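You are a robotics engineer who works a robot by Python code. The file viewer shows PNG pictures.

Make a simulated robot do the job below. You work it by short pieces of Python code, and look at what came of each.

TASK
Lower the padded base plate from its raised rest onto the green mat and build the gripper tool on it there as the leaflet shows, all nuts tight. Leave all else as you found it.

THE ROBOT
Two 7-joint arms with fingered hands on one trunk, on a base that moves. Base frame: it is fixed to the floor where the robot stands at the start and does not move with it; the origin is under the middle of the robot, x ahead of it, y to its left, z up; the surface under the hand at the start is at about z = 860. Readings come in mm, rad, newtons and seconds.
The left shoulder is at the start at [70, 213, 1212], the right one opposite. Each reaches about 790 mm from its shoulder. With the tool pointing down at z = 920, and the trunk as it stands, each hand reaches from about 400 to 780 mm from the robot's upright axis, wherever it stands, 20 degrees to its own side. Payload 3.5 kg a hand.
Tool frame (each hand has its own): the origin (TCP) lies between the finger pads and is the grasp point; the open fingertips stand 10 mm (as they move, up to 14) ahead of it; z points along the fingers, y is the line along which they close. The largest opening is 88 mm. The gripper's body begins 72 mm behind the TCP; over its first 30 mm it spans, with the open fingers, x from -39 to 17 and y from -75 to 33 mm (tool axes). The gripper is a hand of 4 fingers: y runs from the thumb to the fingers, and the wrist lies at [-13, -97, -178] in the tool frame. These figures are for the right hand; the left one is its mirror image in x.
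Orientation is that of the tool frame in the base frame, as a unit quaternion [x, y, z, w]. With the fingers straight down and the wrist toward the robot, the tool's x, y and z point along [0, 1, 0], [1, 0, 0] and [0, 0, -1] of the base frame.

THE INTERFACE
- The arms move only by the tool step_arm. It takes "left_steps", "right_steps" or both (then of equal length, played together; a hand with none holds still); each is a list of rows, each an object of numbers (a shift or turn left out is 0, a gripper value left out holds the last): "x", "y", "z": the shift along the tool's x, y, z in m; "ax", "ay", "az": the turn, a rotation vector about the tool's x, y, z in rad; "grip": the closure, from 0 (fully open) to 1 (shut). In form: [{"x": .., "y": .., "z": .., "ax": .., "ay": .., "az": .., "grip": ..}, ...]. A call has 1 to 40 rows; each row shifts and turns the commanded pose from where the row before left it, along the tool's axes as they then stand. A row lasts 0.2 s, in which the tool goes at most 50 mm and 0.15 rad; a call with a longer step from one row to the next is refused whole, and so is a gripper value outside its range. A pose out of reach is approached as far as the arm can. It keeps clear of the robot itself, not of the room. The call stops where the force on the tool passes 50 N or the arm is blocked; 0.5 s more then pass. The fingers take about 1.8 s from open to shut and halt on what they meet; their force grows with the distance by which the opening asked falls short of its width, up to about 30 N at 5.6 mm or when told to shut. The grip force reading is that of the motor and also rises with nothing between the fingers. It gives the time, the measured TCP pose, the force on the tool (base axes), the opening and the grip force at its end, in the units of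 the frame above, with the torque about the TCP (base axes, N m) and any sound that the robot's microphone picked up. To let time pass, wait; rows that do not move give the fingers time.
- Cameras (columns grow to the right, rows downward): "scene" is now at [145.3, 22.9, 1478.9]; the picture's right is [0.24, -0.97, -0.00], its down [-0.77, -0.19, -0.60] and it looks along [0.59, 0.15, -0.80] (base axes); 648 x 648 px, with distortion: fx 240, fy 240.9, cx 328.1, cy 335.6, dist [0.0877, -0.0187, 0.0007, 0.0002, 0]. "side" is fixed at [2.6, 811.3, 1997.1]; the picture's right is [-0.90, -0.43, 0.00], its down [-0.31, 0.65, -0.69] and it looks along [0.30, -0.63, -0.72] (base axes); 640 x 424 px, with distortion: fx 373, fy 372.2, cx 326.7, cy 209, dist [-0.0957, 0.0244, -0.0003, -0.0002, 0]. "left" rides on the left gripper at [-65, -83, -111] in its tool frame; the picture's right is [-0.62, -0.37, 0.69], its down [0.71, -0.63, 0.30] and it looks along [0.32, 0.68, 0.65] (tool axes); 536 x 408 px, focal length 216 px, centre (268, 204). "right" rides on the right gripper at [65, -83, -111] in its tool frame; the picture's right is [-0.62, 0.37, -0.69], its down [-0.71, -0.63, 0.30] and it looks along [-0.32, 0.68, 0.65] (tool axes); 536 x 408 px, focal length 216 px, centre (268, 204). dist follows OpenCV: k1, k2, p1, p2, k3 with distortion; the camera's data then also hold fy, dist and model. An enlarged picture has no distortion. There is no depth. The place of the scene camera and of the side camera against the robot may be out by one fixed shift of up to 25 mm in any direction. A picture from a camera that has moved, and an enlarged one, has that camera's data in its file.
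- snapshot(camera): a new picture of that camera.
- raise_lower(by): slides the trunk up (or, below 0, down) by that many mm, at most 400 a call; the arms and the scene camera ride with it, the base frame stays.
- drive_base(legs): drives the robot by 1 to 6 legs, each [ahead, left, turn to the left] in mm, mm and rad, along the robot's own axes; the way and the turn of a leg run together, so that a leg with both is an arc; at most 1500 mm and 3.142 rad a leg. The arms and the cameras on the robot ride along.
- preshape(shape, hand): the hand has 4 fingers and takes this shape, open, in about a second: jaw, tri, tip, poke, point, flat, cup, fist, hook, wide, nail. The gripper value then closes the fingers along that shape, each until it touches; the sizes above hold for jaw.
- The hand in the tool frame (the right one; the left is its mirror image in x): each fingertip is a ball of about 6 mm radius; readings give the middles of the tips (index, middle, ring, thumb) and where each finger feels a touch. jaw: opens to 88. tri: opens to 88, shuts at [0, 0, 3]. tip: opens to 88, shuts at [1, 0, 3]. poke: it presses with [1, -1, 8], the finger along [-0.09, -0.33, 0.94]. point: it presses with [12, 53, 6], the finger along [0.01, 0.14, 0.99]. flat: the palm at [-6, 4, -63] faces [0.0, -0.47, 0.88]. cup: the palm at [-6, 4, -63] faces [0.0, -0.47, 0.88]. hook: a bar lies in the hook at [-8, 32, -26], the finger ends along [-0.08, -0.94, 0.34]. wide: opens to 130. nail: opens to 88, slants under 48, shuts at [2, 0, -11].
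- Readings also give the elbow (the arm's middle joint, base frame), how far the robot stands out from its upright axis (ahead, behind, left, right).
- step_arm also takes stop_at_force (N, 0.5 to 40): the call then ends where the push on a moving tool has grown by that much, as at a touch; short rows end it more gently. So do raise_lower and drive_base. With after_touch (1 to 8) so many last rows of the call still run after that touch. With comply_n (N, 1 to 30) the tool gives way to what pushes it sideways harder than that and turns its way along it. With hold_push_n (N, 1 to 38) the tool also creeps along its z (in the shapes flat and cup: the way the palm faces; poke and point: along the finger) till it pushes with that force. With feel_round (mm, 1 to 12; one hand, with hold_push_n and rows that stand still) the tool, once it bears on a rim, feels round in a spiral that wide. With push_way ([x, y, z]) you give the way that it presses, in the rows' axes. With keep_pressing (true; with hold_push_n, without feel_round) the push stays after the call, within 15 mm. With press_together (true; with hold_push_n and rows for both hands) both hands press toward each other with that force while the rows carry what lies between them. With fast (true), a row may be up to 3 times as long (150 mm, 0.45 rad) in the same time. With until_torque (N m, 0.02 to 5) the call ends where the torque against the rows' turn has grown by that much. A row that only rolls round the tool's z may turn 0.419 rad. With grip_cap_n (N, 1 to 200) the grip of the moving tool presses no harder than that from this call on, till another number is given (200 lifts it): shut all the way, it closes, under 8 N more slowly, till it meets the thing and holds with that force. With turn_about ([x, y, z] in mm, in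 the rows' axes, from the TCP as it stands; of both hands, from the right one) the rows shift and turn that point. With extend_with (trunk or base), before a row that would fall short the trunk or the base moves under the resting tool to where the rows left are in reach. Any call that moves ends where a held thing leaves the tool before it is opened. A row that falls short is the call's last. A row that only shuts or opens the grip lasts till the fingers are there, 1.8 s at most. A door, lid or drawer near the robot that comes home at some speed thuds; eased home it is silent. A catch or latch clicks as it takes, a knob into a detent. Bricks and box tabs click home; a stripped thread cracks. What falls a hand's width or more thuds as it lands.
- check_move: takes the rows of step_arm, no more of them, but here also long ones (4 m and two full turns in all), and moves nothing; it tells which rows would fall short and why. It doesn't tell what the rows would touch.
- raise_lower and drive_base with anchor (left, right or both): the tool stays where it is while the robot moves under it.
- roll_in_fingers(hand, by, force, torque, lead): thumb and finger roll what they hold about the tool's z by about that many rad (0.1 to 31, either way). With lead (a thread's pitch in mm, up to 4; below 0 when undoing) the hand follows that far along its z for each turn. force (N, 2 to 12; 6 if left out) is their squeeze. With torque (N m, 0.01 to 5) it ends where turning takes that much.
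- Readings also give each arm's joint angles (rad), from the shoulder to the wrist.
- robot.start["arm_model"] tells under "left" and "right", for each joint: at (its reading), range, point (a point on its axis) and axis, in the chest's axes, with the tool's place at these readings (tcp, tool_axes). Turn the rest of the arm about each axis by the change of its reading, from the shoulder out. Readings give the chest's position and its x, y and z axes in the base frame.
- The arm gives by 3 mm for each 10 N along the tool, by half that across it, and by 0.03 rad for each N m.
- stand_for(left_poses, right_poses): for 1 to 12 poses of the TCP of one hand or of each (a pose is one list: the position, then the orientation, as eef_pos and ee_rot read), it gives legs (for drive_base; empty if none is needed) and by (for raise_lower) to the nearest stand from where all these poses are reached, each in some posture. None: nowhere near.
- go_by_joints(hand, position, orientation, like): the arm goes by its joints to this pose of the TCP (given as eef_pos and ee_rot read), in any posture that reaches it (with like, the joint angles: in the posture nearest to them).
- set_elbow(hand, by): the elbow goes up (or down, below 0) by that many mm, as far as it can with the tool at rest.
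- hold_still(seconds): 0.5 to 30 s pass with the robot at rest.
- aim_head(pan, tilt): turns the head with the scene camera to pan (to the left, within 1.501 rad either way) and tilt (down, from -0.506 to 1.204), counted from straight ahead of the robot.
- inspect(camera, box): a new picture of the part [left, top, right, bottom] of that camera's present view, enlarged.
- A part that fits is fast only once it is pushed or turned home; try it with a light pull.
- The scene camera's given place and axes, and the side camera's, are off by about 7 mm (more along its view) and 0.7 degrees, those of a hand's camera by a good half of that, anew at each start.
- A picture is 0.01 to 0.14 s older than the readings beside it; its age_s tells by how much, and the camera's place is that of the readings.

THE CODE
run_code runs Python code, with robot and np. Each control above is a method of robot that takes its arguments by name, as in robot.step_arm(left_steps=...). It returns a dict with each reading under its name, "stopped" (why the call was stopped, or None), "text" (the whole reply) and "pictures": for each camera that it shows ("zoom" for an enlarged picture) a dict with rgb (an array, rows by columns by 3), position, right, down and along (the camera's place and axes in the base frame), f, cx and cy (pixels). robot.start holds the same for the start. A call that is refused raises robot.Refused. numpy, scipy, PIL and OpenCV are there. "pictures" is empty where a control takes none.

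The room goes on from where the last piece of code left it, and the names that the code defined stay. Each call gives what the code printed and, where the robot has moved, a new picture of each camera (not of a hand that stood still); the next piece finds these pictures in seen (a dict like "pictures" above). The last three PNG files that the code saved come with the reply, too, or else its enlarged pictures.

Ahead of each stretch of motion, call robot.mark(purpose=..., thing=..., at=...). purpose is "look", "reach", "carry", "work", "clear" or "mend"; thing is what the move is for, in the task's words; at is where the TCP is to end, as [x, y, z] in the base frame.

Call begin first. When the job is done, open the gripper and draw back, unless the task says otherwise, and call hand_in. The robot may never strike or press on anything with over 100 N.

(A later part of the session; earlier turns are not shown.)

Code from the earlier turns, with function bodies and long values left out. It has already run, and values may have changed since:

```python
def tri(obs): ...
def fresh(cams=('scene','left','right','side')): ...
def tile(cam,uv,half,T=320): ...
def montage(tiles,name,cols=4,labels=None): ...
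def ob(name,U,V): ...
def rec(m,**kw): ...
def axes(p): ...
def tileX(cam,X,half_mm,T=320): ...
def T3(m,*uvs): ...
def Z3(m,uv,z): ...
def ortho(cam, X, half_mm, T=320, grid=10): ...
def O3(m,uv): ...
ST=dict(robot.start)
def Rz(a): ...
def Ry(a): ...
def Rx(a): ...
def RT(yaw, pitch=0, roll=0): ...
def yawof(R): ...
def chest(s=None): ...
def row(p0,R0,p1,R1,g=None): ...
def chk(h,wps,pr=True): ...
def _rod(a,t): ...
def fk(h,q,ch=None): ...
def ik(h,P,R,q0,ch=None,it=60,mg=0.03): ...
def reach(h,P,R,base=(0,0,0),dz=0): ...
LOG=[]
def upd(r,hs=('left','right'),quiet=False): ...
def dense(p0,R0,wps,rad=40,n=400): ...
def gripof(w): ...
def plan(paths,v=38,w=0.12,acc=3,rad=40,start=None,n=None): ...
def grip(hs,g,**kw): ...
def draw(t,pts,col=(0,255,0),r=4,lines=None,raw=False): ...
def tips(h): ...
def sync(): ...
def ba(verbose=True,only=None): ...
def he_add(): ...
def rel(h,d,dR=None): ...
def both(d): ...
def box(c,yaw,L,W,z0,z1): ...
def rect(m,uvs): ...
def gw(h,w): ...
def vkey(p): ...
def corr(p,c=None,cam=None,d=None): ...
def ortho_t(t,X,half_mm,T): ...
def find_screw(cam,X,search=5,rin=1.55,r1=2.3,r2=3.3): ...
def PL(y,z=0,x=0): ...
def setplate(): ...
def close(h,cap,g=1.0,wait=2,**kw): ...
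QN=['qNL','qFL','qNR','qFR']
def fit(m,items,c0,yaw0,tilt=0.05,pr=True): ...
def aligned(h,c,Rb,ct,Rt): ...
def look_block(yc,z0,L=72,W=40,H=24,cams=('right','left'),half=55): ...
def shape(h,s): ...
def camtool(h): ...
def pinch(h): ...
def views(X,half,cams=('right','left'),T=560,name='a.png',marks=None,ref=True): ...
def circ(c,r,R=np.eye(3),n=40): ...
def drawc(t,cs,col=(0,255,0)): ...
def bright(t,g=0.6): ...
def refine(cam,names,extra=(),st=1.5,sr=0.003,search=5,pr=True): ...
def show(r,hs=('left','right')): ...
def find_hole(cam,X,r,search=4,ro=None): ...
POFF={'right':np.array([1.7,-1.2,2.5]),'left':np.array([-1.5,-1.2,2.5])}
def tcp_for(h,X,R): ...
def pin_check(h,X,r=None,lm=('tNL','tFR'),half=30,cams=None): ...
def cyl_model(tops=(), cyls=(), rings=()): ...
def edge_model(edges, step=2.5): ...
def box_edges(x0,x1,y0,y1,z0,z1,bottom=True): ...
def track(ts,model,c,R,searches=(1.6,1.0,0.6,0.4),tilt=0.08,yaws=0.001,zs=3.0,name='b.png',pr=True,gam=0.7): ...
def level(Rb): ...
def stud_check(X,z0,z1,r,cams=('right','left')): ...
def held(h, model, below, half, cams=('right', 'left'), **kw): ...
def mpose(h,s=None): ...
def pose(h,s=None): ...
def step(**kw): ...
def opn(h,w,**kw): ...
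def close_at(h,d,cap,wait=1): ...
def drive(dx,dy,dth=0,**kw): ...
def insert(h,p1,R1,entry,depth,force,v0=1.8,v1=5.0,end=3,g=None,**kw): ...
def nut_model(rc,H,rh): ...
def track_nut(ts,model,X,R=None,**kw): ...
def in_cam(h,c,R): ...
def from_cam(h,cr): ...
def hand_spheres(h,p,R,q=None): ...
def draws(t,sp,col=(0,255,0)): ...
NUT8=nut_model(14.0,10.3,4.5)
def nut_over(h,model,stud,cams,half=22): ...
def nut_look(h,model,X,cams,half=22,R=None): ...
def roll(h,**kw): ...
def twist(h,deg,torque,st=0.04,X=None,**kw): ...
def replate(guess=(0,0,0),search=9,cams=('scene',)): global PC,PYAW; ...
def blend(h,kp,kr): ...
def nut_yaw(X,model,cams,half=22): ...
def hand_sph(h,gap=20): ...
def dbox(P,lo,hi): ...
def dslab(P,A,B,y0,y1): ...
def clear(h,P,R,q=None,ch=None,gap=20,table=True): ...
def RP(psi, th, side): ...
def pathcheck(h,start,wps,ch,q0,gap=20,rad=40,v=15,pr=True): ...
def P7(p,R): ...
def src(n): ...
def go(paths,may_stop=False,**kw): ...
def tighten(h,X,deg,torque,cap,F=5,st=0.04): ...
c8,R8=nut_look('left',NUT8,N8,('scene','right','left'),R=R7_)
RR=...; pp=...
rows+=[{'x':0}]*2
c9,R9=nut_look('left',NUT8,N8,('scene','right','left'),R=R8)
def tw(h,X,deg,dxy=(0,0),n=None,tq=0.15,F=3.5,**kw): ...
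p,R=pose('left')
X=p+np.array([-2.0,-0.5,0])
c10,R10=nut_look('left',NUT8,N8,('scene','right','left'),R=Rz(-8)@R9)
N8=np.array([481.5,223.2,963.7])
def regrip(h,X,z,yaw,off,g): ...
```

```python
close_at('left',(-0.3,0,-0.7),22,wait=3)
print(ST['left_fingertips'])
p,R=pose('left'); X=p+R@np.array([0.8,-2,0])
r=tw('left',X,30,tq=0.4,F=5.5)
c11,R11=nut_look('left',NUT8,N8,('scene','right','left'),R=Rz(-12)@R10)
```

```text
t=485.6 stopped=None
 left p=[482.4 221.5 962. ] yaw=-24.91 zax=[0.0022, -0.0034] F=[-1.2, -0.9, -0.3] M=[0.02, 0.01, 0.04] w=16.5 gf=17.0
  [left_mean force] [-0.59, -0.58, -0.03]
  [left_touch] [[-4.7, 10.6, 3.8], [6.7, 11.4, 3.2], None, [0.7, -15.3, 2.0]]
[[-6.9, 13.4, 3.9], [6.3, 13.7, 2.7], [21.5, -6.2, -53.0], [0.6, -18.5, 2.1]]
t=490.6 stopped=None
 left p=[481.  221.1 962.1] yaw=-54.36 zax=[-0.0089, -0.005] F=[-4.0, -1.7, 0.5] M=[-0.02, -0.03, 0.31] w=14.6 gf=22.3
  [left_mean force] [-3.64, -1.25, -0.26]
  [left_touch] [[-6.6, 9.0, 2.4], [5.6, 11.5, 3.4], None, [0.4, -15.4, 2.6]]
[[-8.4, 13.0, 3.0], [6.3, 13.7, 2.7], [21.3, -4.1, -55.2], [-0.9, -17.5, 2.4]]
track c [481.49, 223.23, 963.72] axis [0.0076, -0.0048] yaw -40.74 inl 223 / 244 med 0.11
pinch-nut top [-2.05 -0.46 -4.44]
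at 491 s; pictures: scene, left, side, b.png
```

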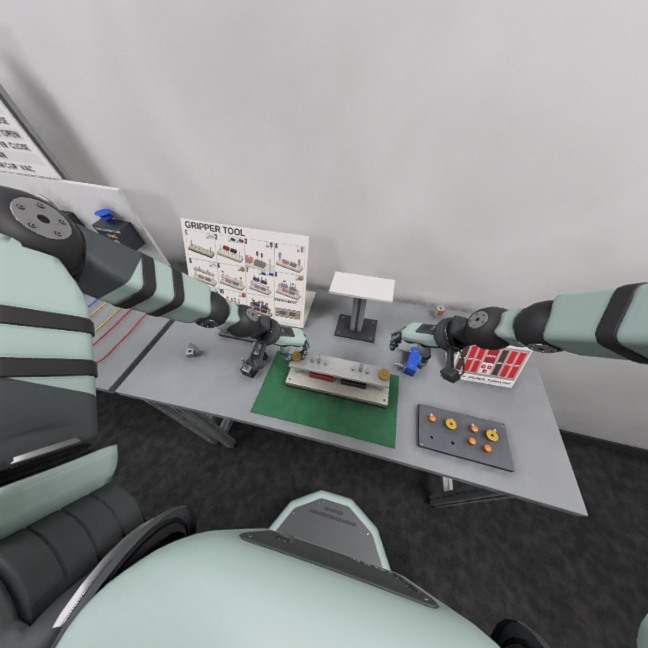

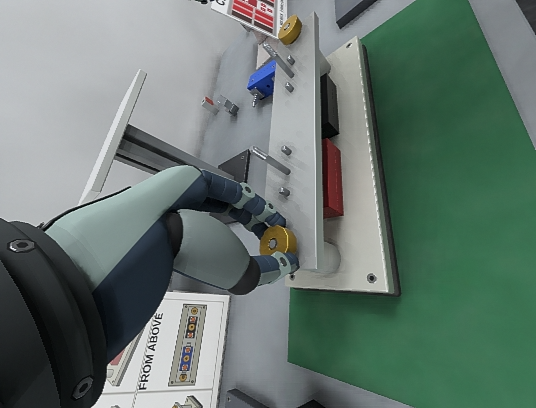

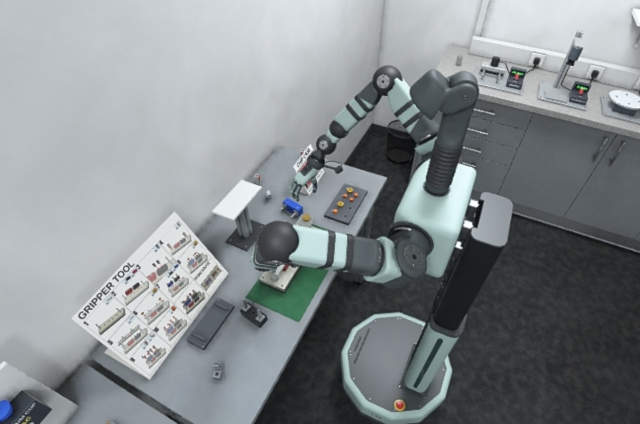

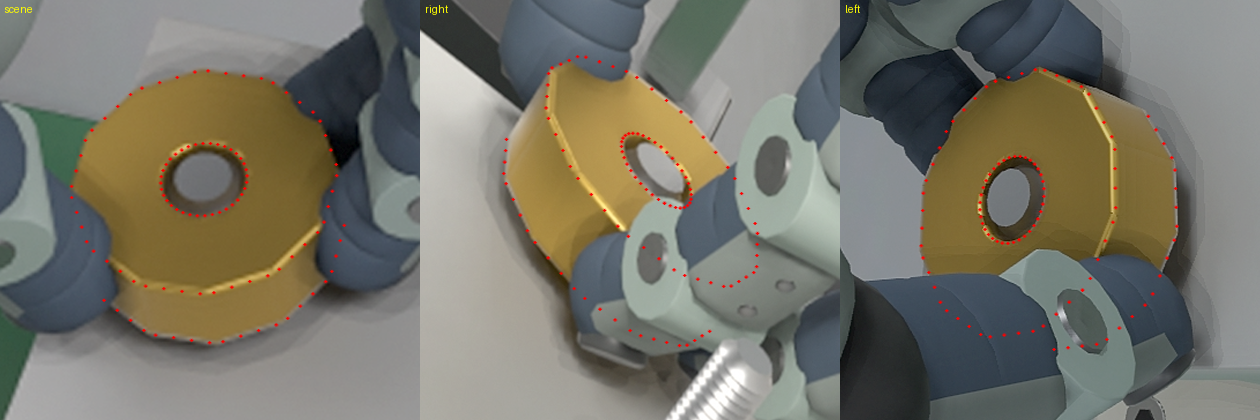

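```python
u=robot.inspect(camera='scene',box=[175,210,315,330])
u=robot.inspect(camera='right',box=[250,0,400,130])
u=robot.inspect(camera='side',box=[70,210,235,380])
```

```text
at 491 s; pictures: 1771_zoom.png, 1772_zoom.png, 1773_zoom.png
```

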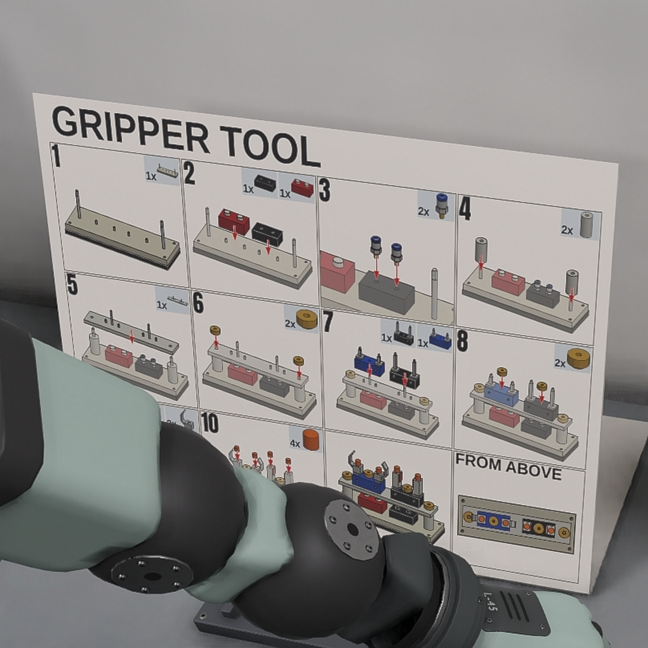

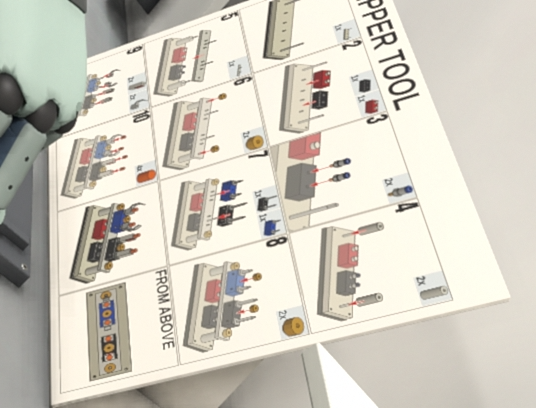

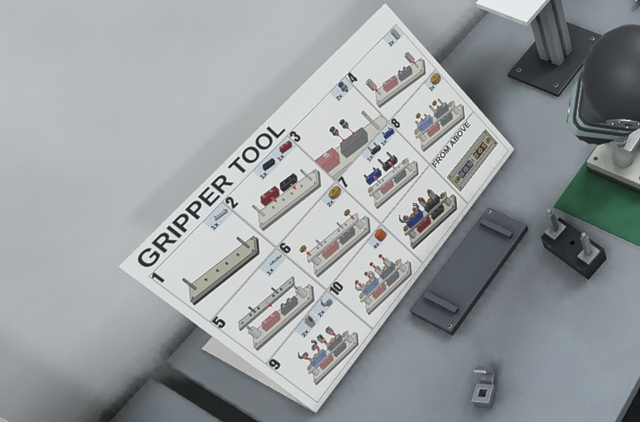

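```python
p,R=pose('left'); X=p+R@np.array([0.3,-2,0])
r=tw('left',X,27,(-1.2,-0.3),tq=0.15,F=4)
c12,R12=nut_look('left',NUT8,N8,('scene','right','left'),R=Rz(-22)@R11)
```

```text
t=495.0 stopped=None
 left p=[477.9 220.7 961.7] yaw=-81.17 zax=[-0.004, -0.0003] F=[-2.9, -1.5, 0.0] M=[-0.05, -0.01, 0.41] w=14.8 gf=21.9
  [left_mean force] [-3.29, -1.12, -0.14]
  [left_touch] [[-6.6, 9.1, 3.5], [5.8, 12.3, 3.7], None, [1.4, -14.9, 1.9]]
[[-6.6, 13.0, 3.3], [7.1, 14.5, 3.5], [21.3, -4.1, -55.2], [-0.9, -17.5, 2.4]]
track c [481.53, 223.26, 963.67] axis [0.0114, 0.0055] yaw -62.94 inl 215 / 233 med 0.11
pinch-nut top [-3.27  0.22 -4.26]
at 495 s; pictures: scene, left, side, b.png
```

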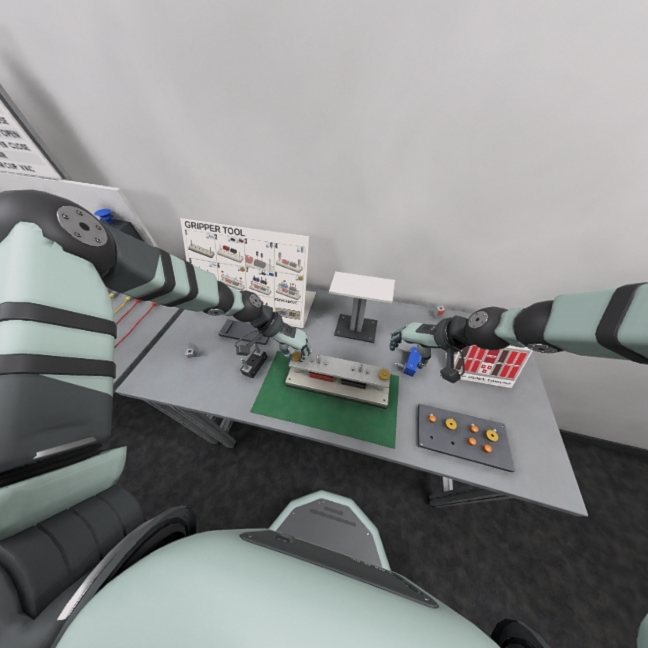

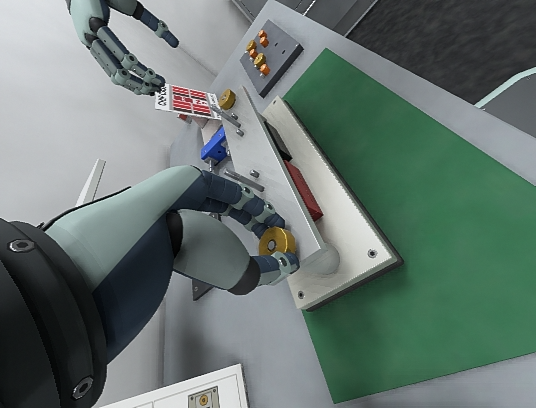

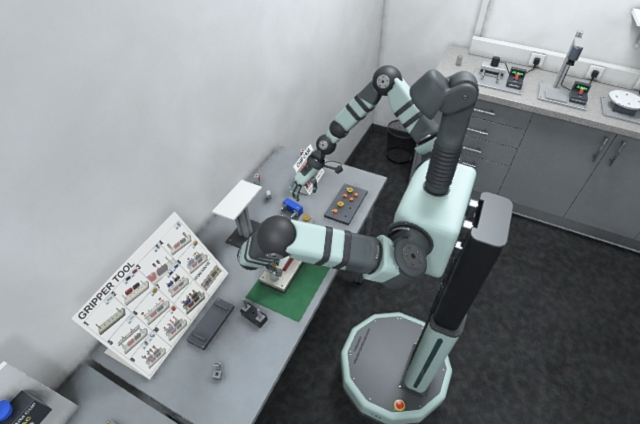

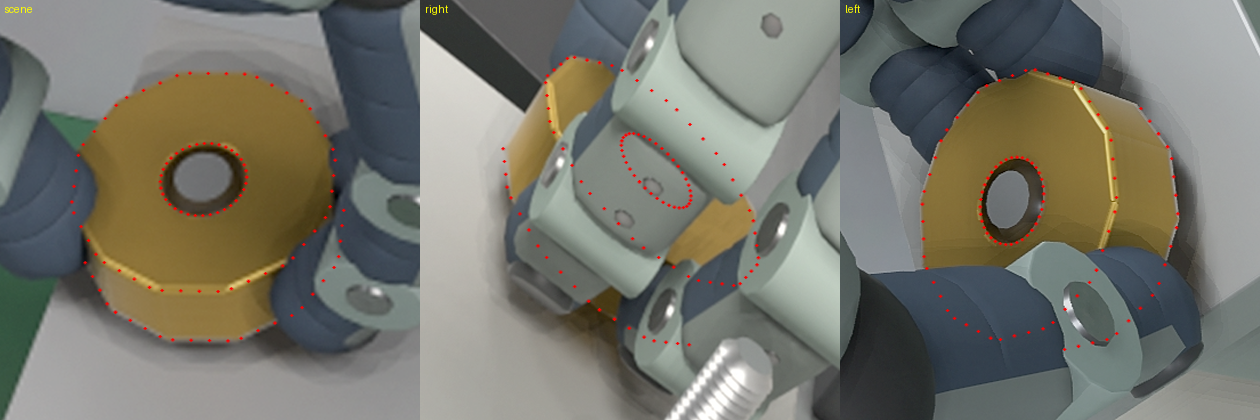

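```python
robot.mark(purpose='clear',thing='left big nut',at=[490,400,1070])
opn('left',44); blend('left',1,0.5)
shape('right','tri')
NR8=PL(-122,73.8); print(NR8)
robot.mark(purpose='reach',thing='right big nut, to tighten it',at=[483.5,-19,962.6])
Rt=RT(52); pt=np.array([NR8[0],NR8[1],962.8])-Rt@np.array([0.5,-2,0.])
p,R=pose('left')
go({'left':[(p+[0,0,45],R,gw('left',55),15),(np.array([488,385,1060.]),RT(-85),gw('left',70),0)],
    'right':[(pt+[0,0,25],Rt,gw('right',50),15),(pt,Rt,gw('right',41),0)]},v=25)
cR,RR_=nut_look('right',NUT8,NR8,('scene','right','left'))
print(tips('right'))
```

```text
t=497.5 stopped=None
 right p=[ 500.7  -57.6 1038.8] yaw=58.57 zax=[0.0005, 0.0019] F=[0.7, 0.0, -0.4] M=[0.0, -0.01, 0.01] w=82.9 gf=0.0
[[7.4, 48.5, 2.9], [-6.8, 49.8, 4.0], [-20.8, -6.9, -42.7], [0.0, -49.5, 0.9]]
[482.34 -20.83 963.8 ]
t=500.4 stopped=None
 left p=[ 488.3  384.6 1059.1] yaw=-84.96 zax=[-0.004, -0.0002] F=[0.2, 1.3, 0.5] M=[-0.02, 0.04, 0.02] w=68.0 gf=0.0
 right p=[483.7 -19.9 963.5] yaw=52.08 zax=[-0.0006, -0.0019] F=[0.2, 0.4, 1.2] M=[0.05, 0.0, 0.0] w=39.2 gf=0.0
track c [482.01, -20.71, 963.94] axis [0.0032, -0.0] yaw 23.52 inl 280 / 301 med 0.11
pinch-nut top [ 0.14  1.71 -2.58]
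[[ 494.43    4.73  959.53]
 [ 504.84   -5.18  958.94]
 [ 496.54  -37.73 1009.66]
 [ 468.3   -41.1   959.47]]
at 500 s; pictures: scene, right, left, side, b.png
```

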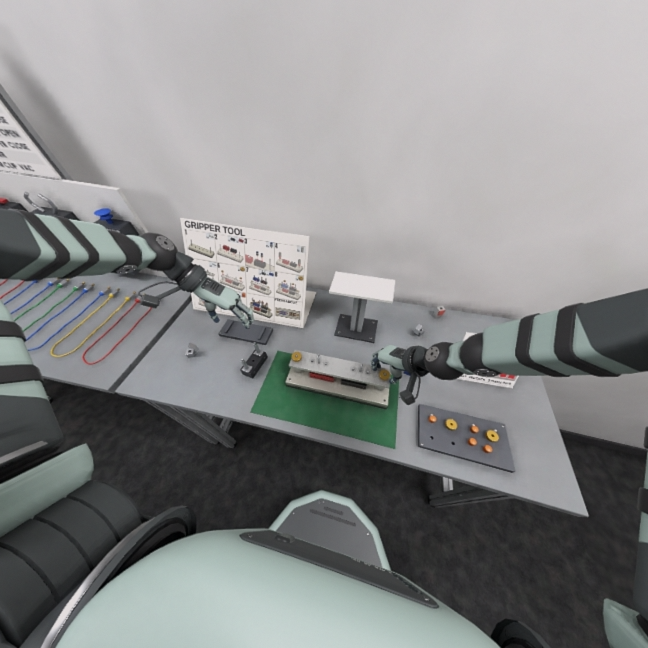

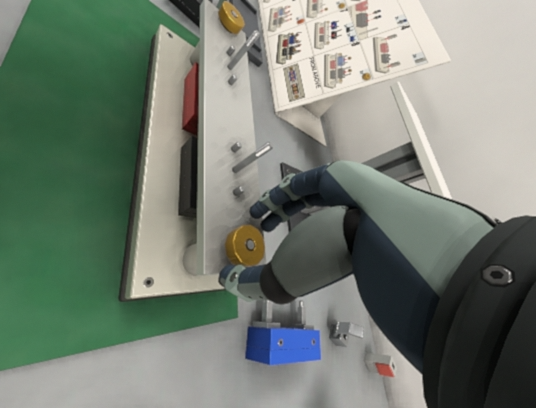

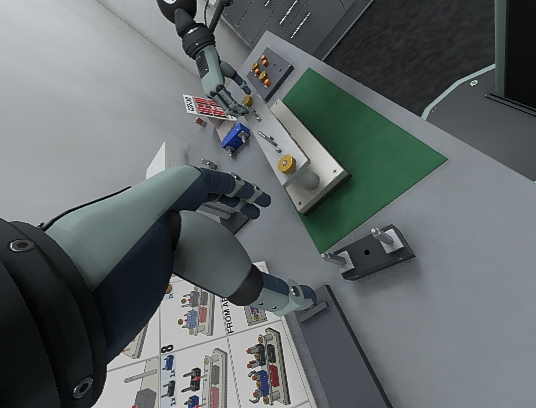

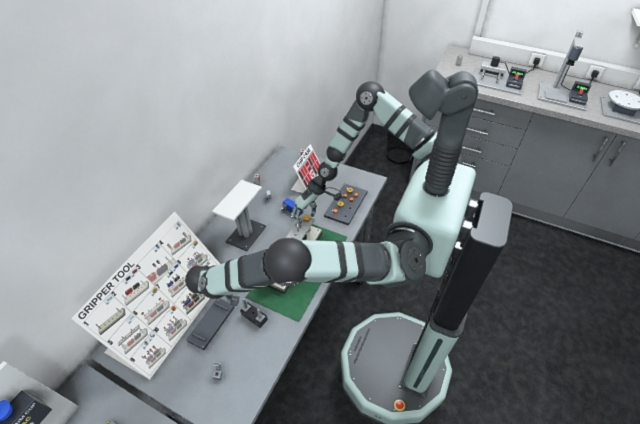

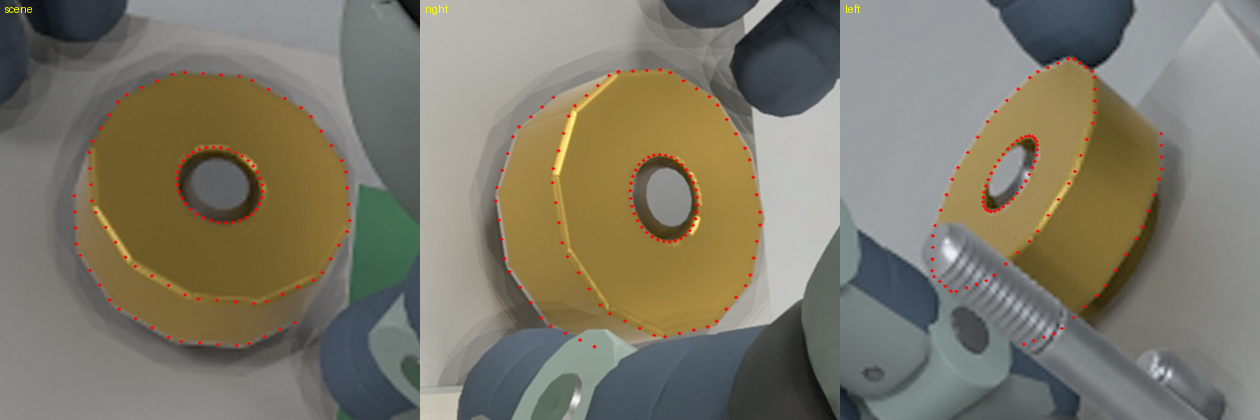

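```python
robot.mark(purpose='work',thing='tighten the right big nut',at=[483.7,-19.9,962.5])
close_at('right',(0,0,-1.0),22,wait=3)
print(ST['right_fingertips'])
p,R=pose('right'); X=p+R@np.array([0.5,-2,0])
r=tw('right',X,45,tq=0.42,F=5.5)
cR2,RR2=nut_look('right',NUT8,cR,('scene','right','left'),R=Rz(-15)@RR_)
```

```text
t=502.9 stopped=None
 right p=[483.2 -20.  962.2] yaw=52.08 zax=[-0.0019, 0.0006] F=[-0.1, -1.9, 0.3] M=[0.01, 0.0, 0.03] w=14.5 gf=21.7
  [right_mean force] [0.51, -1.2, -0.11]
  [right_touch] [[7.9, 8.4, 3.2], [-8.3, 8.1, 3.4], None, [0.2, -14.9, 2.5]]
[[10.5, 10.6, 3.3], [-9.2, 10.6, 2.9], [-21.0, -5.2, -53.8], [-0.4, -17.9, 2.9]]
t=506.0 stopped=stopped in row 11 (right hand): the force on the tool changed by as much as was asked; the commanded pose now lies on the row's line, as far along as the tool got
 right p=[486.9 -25.7 962. ] yaw=27.99 zax=[0.0082, -0.0096] F=[1.2, -8.3, 0.7] M=[0.05, -0.01, 0.08] w=14.2 gf=21.9
  [right_touch] [[3.3, 9.6, 3.4], [-4.9, 6.0, 3.0], None, [2.6, -14.8, 2.0]]
[[1.8, 13.1, 2.7], [-8.5, 6.7, 1.6], [-21.3, -3.6, -54.9], [-0.5, -17.8, 2.0]]
track c [482.04, -20.77, 963.82] axis [-0.002, 0.0017] yaw 16.01 inl 261 / 277 med 0.11
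pinch-nut top [ 3.87 -1.62 -4.48]
at 506 s; pictures: scene, right, side, b.png
```

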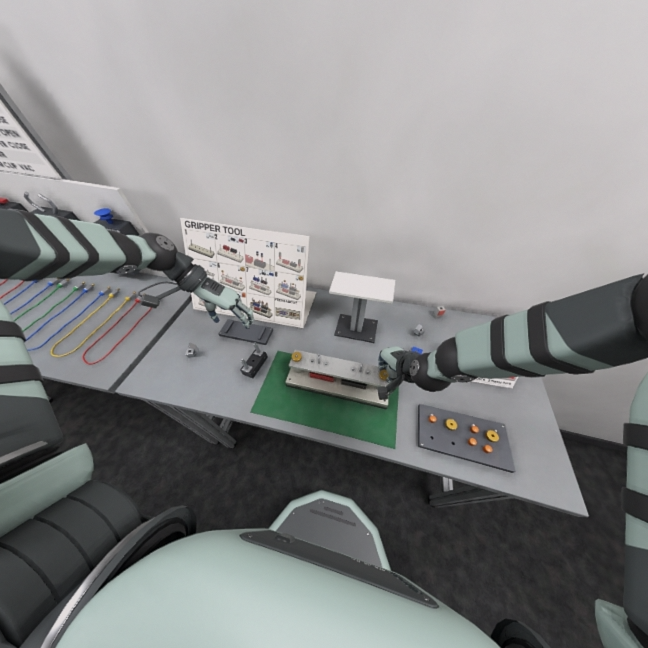

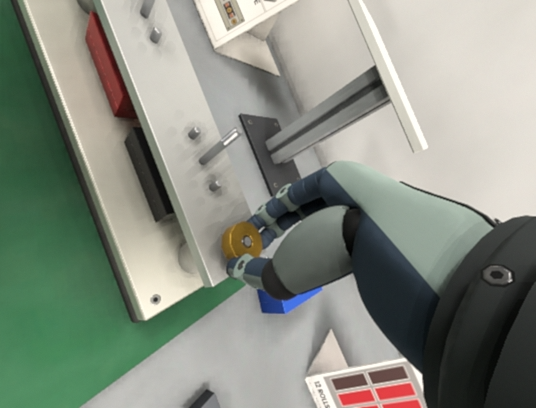

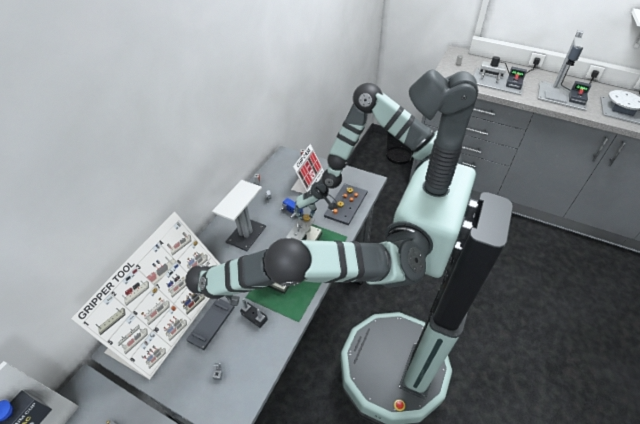

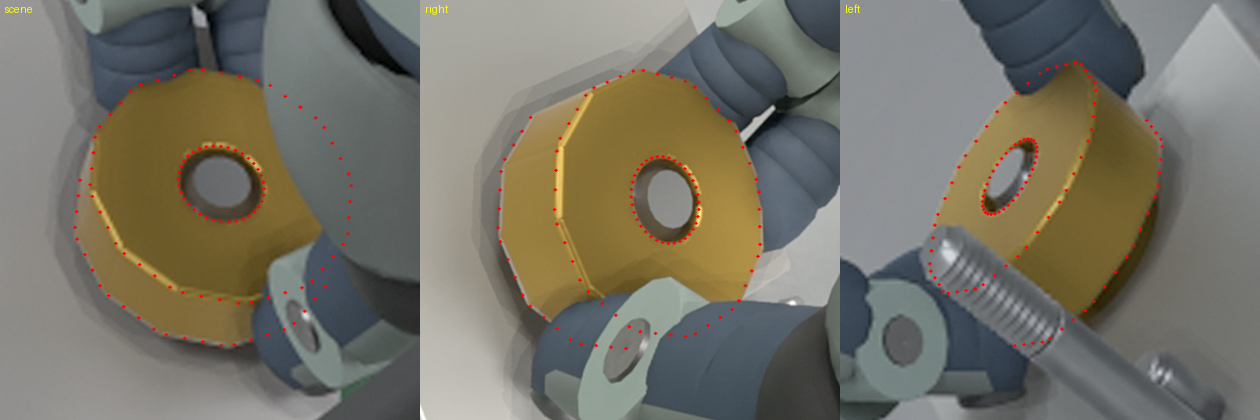

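```python
opn('right',42); blend('right',1,0.5)
regrip('right',cR2,962.3,47,(-1.0,-2.2),39)
sync(); refine('right',QN+['fNL','fNR','fFR','fFL','tNL'])
def intool(h,X):
    p,R=pose(h); return R.T@(X-pinch(h))+POFF[h]
print('nut in tool',intool('right',cR2), ST['right_fingertips'])
montage([tileX('right',cR2,30,400)],'a.png',cols=1)
```

```text
t=509.7 stopped=None
 right p=[483.1 -15.  962.6] yaw=46.57 zax=[-0.0022, 0.0052] F=[-0.2, -0.7, -0.4] M=[0.01, 0.01, 0.02] w=39.9 gf=0.0
refine right [-1.0, -0.7, 0.6] [-0.14, 0.07, 0.06] n 4 max 0.15
nut in tool [-3.76 -5.59 -0.97] [[8.3, 26.2, 4.2], [-6.5, 26.7, 3.7], [-20.4, -6.4, -47.2], [-0.2, -27.0, 3.5]]
at 510 s; pictures: scene, right, side, a.png
```

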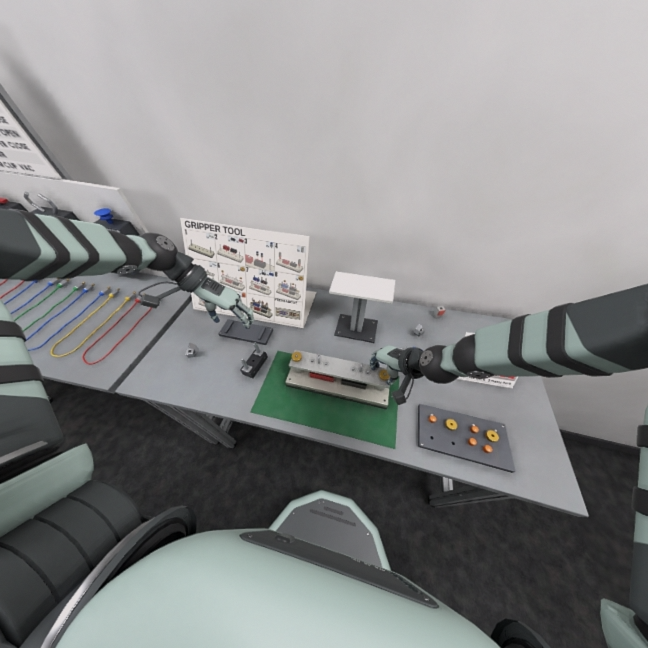

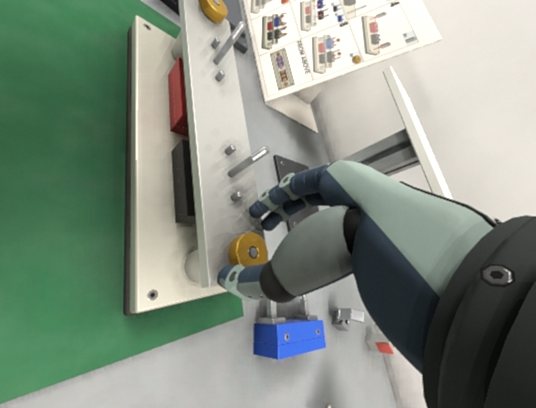

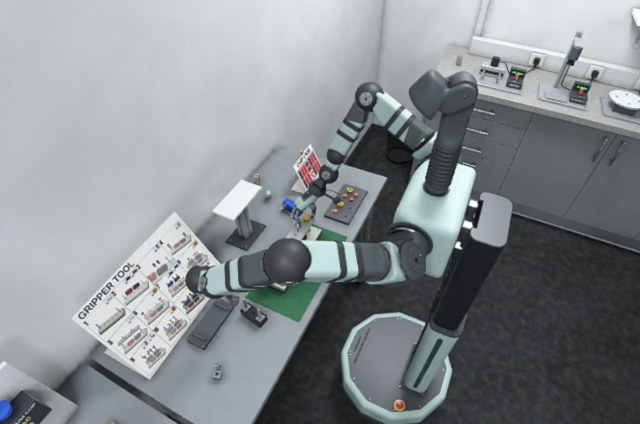

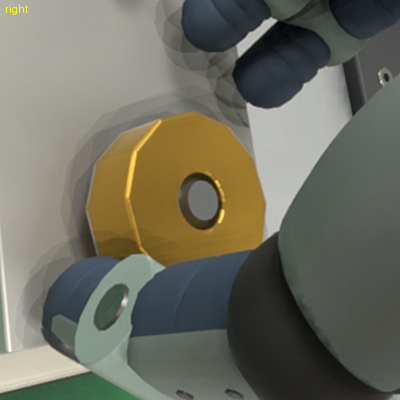

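```python
blend('right',1,0.5)
p,R=pose('right'); d=R@np.array([-2.8,-3.4,0.2]); print(d)
rw=row(p,R,p+d,R)
upd(step(right_steps=[rw,{'x':0},{'grip':1.0},{'x':0},{'x':0}],grip_cap_n=16),('right',))
def circum(h):
    T=np.array(ST[h+'_fingertips'])[[0,1,3],:2]; A=2*(T[1:]-T[0]); b=(T[1:]**2).sum(1)-(T[0]**2).sum(); c=np.linalg.solve(A,b); return c.round(1),round(float(np.linalg.norm(T[0]-c)),1)
print(ST['right_fingertips'],circum('right'))
```

```text
[-0.29 -4.39 -0.21]
t=512.0 stopped=None
 right p=[480.3 -18.3 961.6] yaw=46.46 zax=[-0.003, 0.0033] F=[-3.4, 0.9, 0.0] M=[0.0, 0.01, -0.09] w=18.4 gf=16.3
  [right_mean force] [-0.6, -0.14, -0.01]
  [right_touch] [[6.0, 10.2, 3.5], [-6.0, 11.4, 2.5], None, [-0.1, -14.4, 3.0]]
[[7.2, 12.7, 3.2], [-7.7, 14.6, 2.9], [-20.5, -5.9, -50.5], [1.0, -18.2, 3.6]] (array([-2.2, -1.5]), 17.0)
at 512 s; pictures: scene, right, side
```

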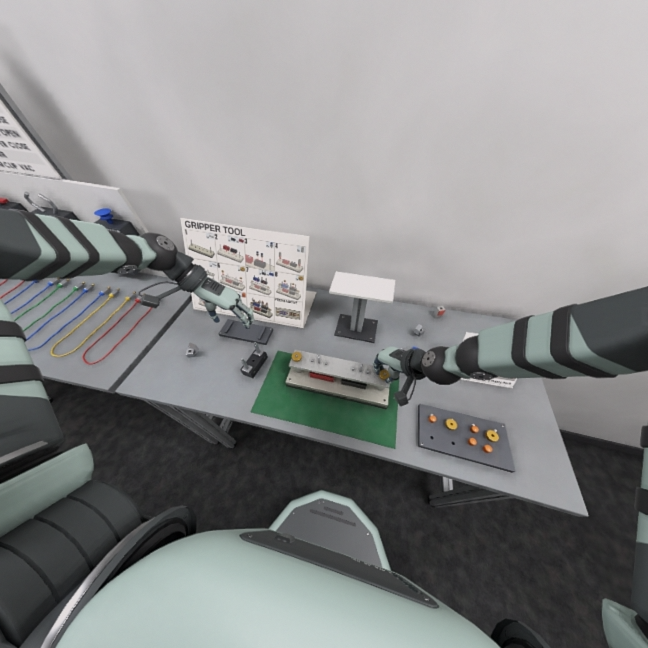

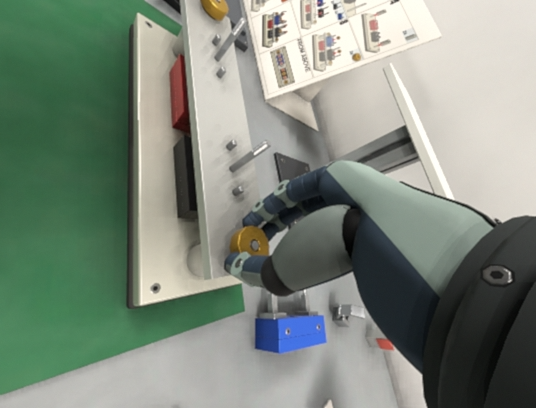

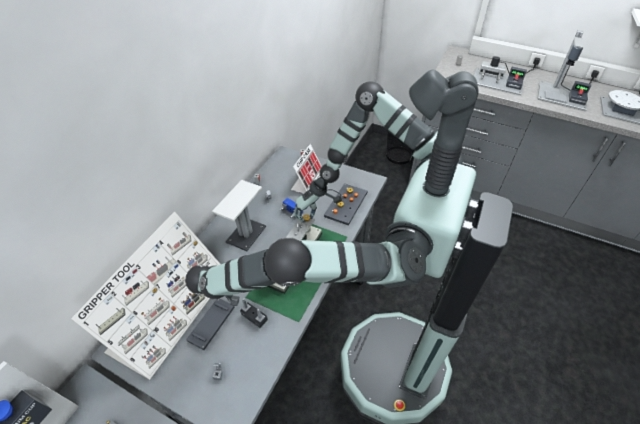

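```python
p,R=pose('right'); print(p); X=p+R@np.array([-0.8,-2,0])
r=tw('right',X,30,tq=0.5,F=5.0,grip_cap_n=21)
print(circum('right'))
cR3,RR3=nut_look('right',NUT8,cR,('scene','right','left'),R=Rz(-12)@RR2)
```

```text
[482.81 -19.39 962.39]
t=514.2 stopped=stopped in row 9 (right hand): the force on the tool changed by as much as was asked; the commanded pose now lies on the row's line, as far along as the tool got
 right p=[478.5 -16.5 962.8] yaw=30.25 zax=[-0.0089, 0.0166] F=[-0.9, 1.4, 0.2] M=[0.0, -0.04, 0.0] w=16.8 gf=20.5
  [right_touch] [[4.7, 6.9, 3.3], [-6.2, 12.8, 2.7], None, [-2.6, -12.7, 2.1]]
[[5.7, 10.9, 3.1], [-7.4, 15.3, 3.3], [-20.7, -3.1, -54.7], [-1.9, -16.9, 2.8]]
(array([-5.6, -1. ]), 16.4)
track c [481.97, -20.79, 963.82] axis [-0.001, -0.0022] yaw -5.45 inl 217 / 235 med 0.12
pinch-nut top [-3.04  5.31 -5.04]
at 514 s; pictures: scene, right, side, b.png
```

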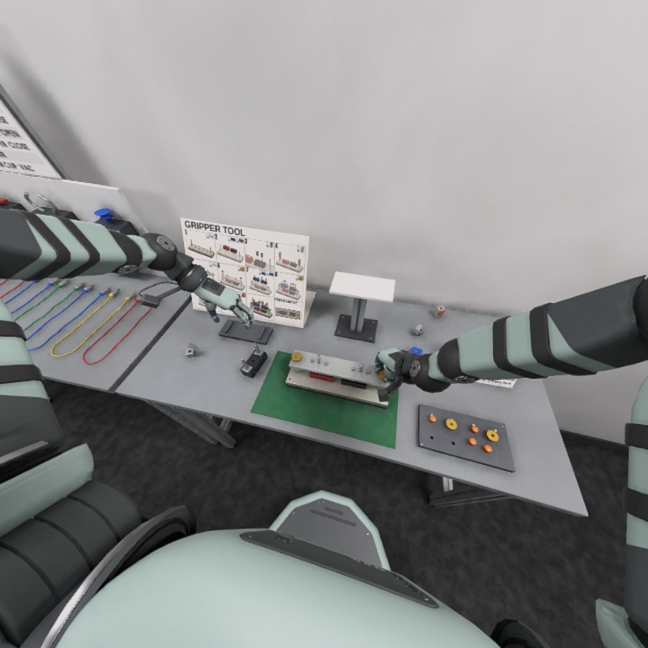

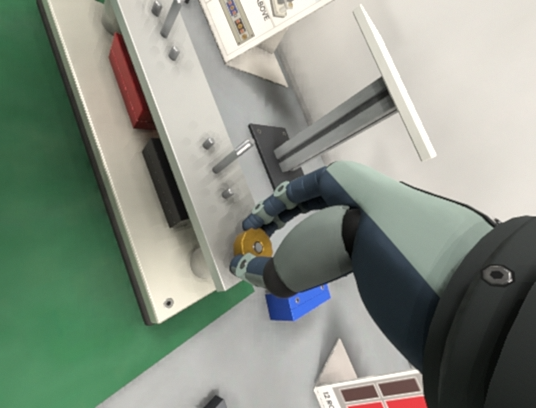

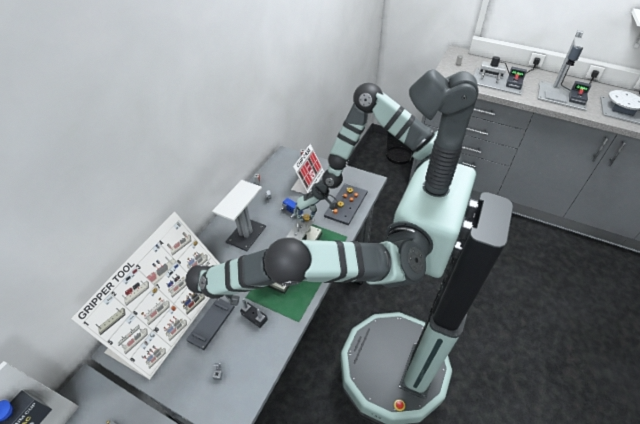

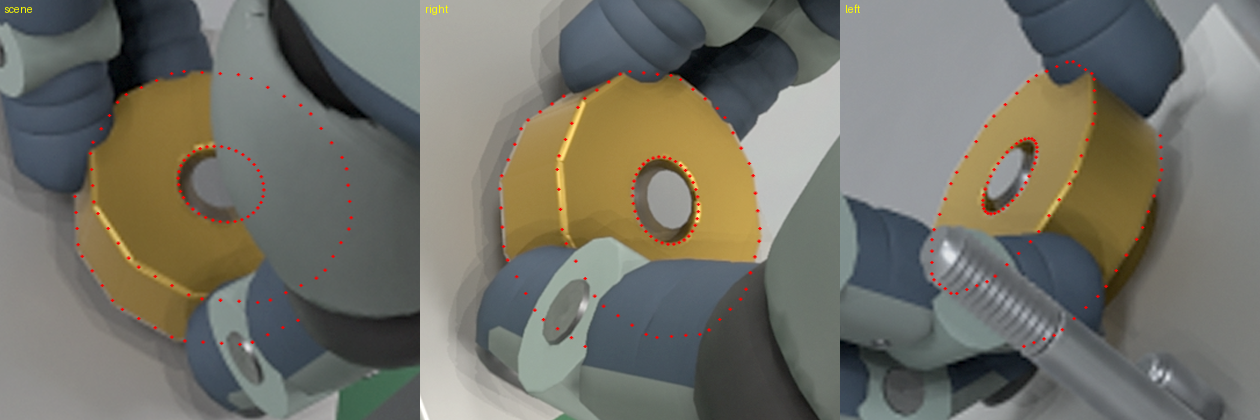

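```python
print(LOG[-1][:1200])
cL,RL=nut_look('left',NUT8,N8,('scene','right','left'),R=R12)
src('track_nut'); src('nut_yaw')
```

```text
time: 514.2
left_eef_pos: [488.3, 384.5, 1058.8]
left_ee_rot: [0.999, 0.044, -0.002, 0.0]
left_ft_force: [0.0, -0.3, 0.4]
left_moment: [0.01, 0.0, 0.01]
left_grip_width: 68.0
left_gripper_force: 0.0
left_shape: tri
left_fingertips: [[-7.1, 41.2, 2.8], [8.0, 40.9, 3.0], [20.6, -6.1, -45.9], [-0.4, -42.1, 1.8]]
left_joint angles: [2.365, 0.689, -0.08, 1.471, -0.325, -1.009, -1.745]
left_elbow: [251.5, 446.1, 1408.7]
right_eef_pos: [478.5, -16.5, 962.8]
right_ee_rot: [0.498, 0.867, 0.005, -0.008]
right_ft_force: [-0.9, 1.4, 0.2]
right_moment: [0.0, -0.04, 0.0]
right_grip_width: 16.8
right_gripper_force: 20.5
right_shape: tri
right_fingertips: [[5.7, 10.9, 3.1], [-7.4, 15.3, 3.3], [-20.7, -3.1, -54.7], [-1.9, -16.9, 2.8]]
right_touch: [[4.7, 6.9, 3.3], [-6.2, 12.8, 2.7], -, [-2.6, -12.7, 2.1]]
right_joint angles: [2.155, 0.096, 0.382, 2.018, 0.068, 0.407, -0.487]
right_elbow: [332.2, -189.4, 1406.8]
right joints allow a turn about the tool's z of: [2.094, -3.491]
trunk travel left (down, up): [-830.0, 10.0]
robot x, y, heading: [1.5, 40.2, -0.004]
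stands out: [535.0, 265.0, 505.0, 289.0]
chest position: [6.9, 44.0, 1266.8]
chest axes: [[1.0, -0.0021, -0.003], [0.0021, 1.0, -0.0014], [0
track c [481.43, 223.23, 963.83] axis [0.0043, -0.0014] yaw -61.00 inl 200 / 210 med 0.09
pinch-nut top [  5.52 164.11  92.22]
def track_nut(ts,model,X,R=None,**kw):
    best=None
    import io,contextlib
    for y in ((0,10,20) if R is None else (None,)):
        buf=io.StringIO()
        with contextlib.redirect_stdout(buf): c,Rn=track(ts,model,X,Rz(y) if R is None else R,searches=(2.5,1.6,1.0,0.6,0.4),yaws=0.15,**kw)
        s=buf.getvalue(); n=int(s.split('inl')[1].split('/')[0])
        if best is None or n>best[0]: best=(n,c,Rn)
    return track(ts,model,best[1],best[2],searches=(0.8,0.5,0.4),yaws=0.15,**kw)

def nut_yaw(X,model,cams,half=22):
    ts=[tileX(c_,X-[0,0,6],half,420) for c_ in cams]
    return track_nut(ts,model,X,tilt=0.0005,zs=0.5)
at 514 s; pictures: b.png
```

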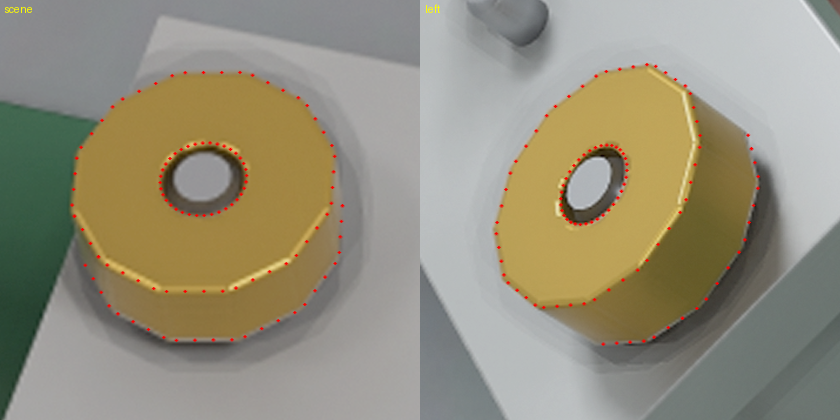

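```python
opn('right',38); blend('right',1,1)
sync(); refine('right',QN+['fNL','fNR','fFR','fFL','tNL'])
e=intool('right',cR3); print('nut in tool',e,pose('right')[0])
p,R=pose('right'); R1=RT(38)
X=p+R@np.array([e[0],e[1],0]); pt=np.array([X[0],X[1],962.4])-R1@np.array([0,-2,0.])
rw=row(p,R,pt,R1)
upd(step(right_steps=[rw,{'x':0},{'x':0},{'grip':1.0},{'x':0},{'x':0}],grip_cap_n=11),('right',))
print(pose('right')[0],ST['right_fingertips'],circum('right'))
cR4,RR4=nut_look('right',NUT8,cR,('scene','right','left'),R=RR3); print(intool('right',cR4))
```

```text
refine right [-0.4, -1.3, 0.6] [-0.05, 0.03, 0.13] n 3 max 0.03
nut in tool [-4.03 -0.88 -3.  ] [480.3 -18.  961.3]
t=518.2 stopped=None
 right p=[483.8 -19.9 963.9] yaw=38.20 zax=[0.0053, 0.0019] F=[1.4, 2.0, 0.3] M=[0.03, 0.0, -0.02] w=19.6 gf=7.7
  [right_mean force] [0.37, 0.41, 0.16]
  [right_touch] [[5.3, 9.1, 1.9], [-5.9, 10.0, 4.2], None, [-0.5, -15.7, 1.9]]
[483.47 -20.3  963.15] [[7.0, 12.6, 3.0], [-7.3, 13.4, 3.8], [-21.7, -6.2, -50.2], [0.0, -20.2, 2.6]] (array([-1. , -2.8]), 17.4)
track c [482.12, -20.75, 963.81] axis [0.0169, 0.0034] yaw -7.15 inl 239 / 262 med 0.12
pinch-nut top [ 0.26  2.12 -3.19]
[-0.21 -2.4  -0.49]
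at 518 s; pictures: scene, right, side, b.png
```

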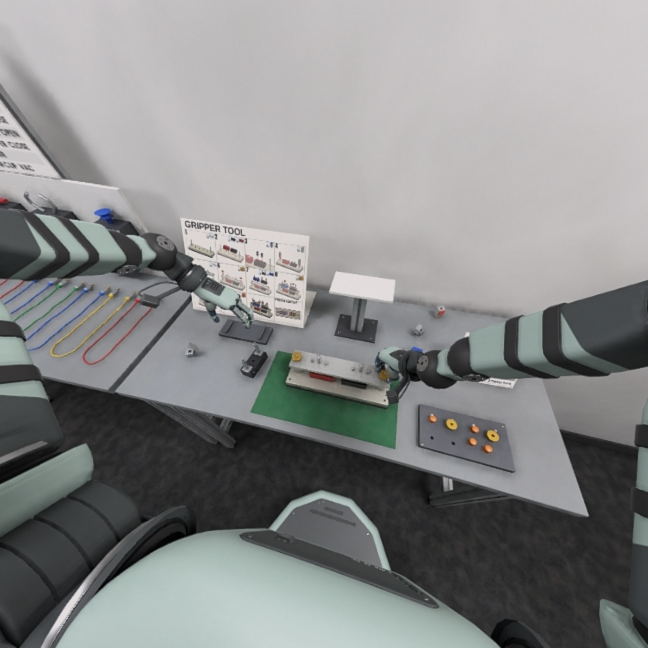

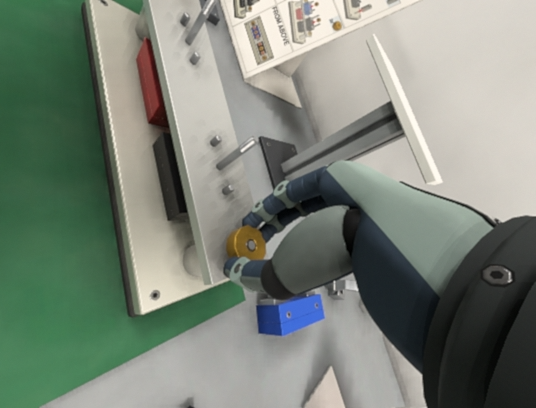

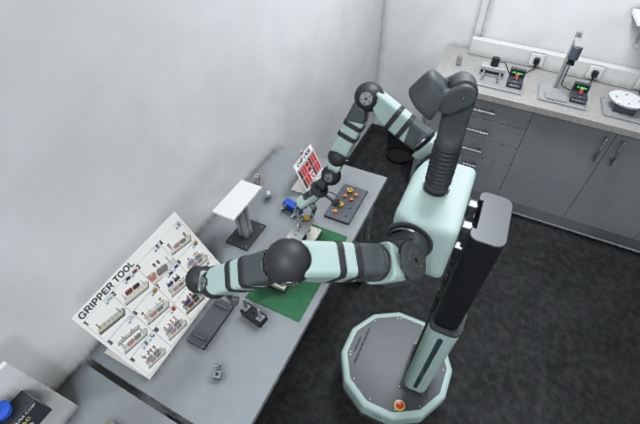

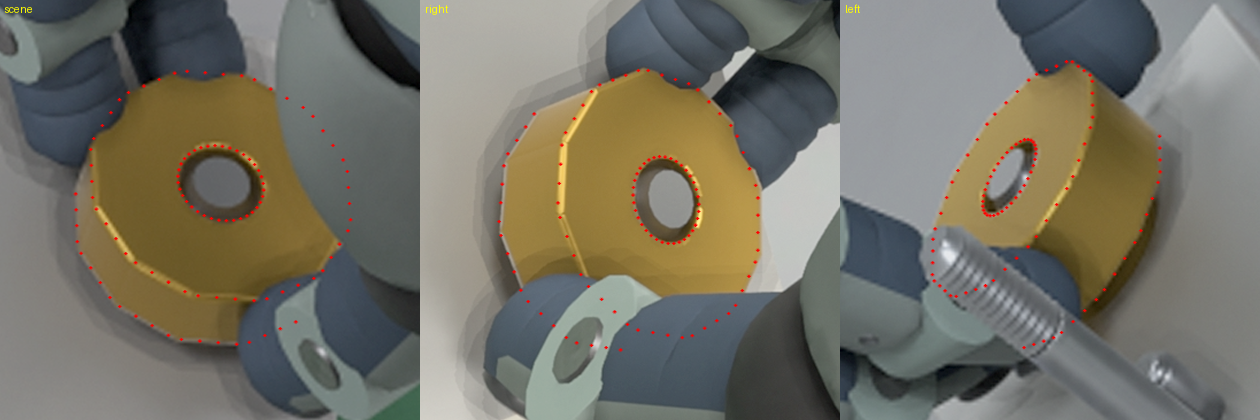

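```python
p,R=pose('right'); X=p+R@np.array([-0.2,-2.4,0])
r=tw('right',X,18,(0.2,0.3),tq=0.45,F=6.5,grip_cap_n=20)
print(circum('right'))
cR5,RR5=nut_look('right',NUT8,cR,('scene','right','left'),R=Rz(-5)@RR4)
```

```text
t=520.7 stopped=None
 right p=[483.5 -18.3 963.6] yaw=20.27 zax=[0.0023, 0.0033] F=[0.6, 3.5, 1.8] M=[-0.02, 0.0, 0.15] w=14.4 gf=20.6
  [right_mean force] [-0.02, 4.17, 0.76]
  [right_touch] [[5.7, 7.5, 3.7], [-6.0, 10.1, 3.7], None, [-2.0, -14.7, 2.0]]
[[8.2, 9.9, 3.2], [-5.8, 13.1, 3.9], [-20.6, -4.0, -54.9], [-1.1, -19.3, 1.5]]
(array([-2.1, -2.9]), 16.4)
track c [482.1, -20.82, 963.75] axis [0.0032, 0.0018] yaw -5.51 inl 210 / 225 med 0.11
pinch-nut top [ 0.56  3.28 -3.44]
at 521 s; pictures: scene, right, side, b.png
```

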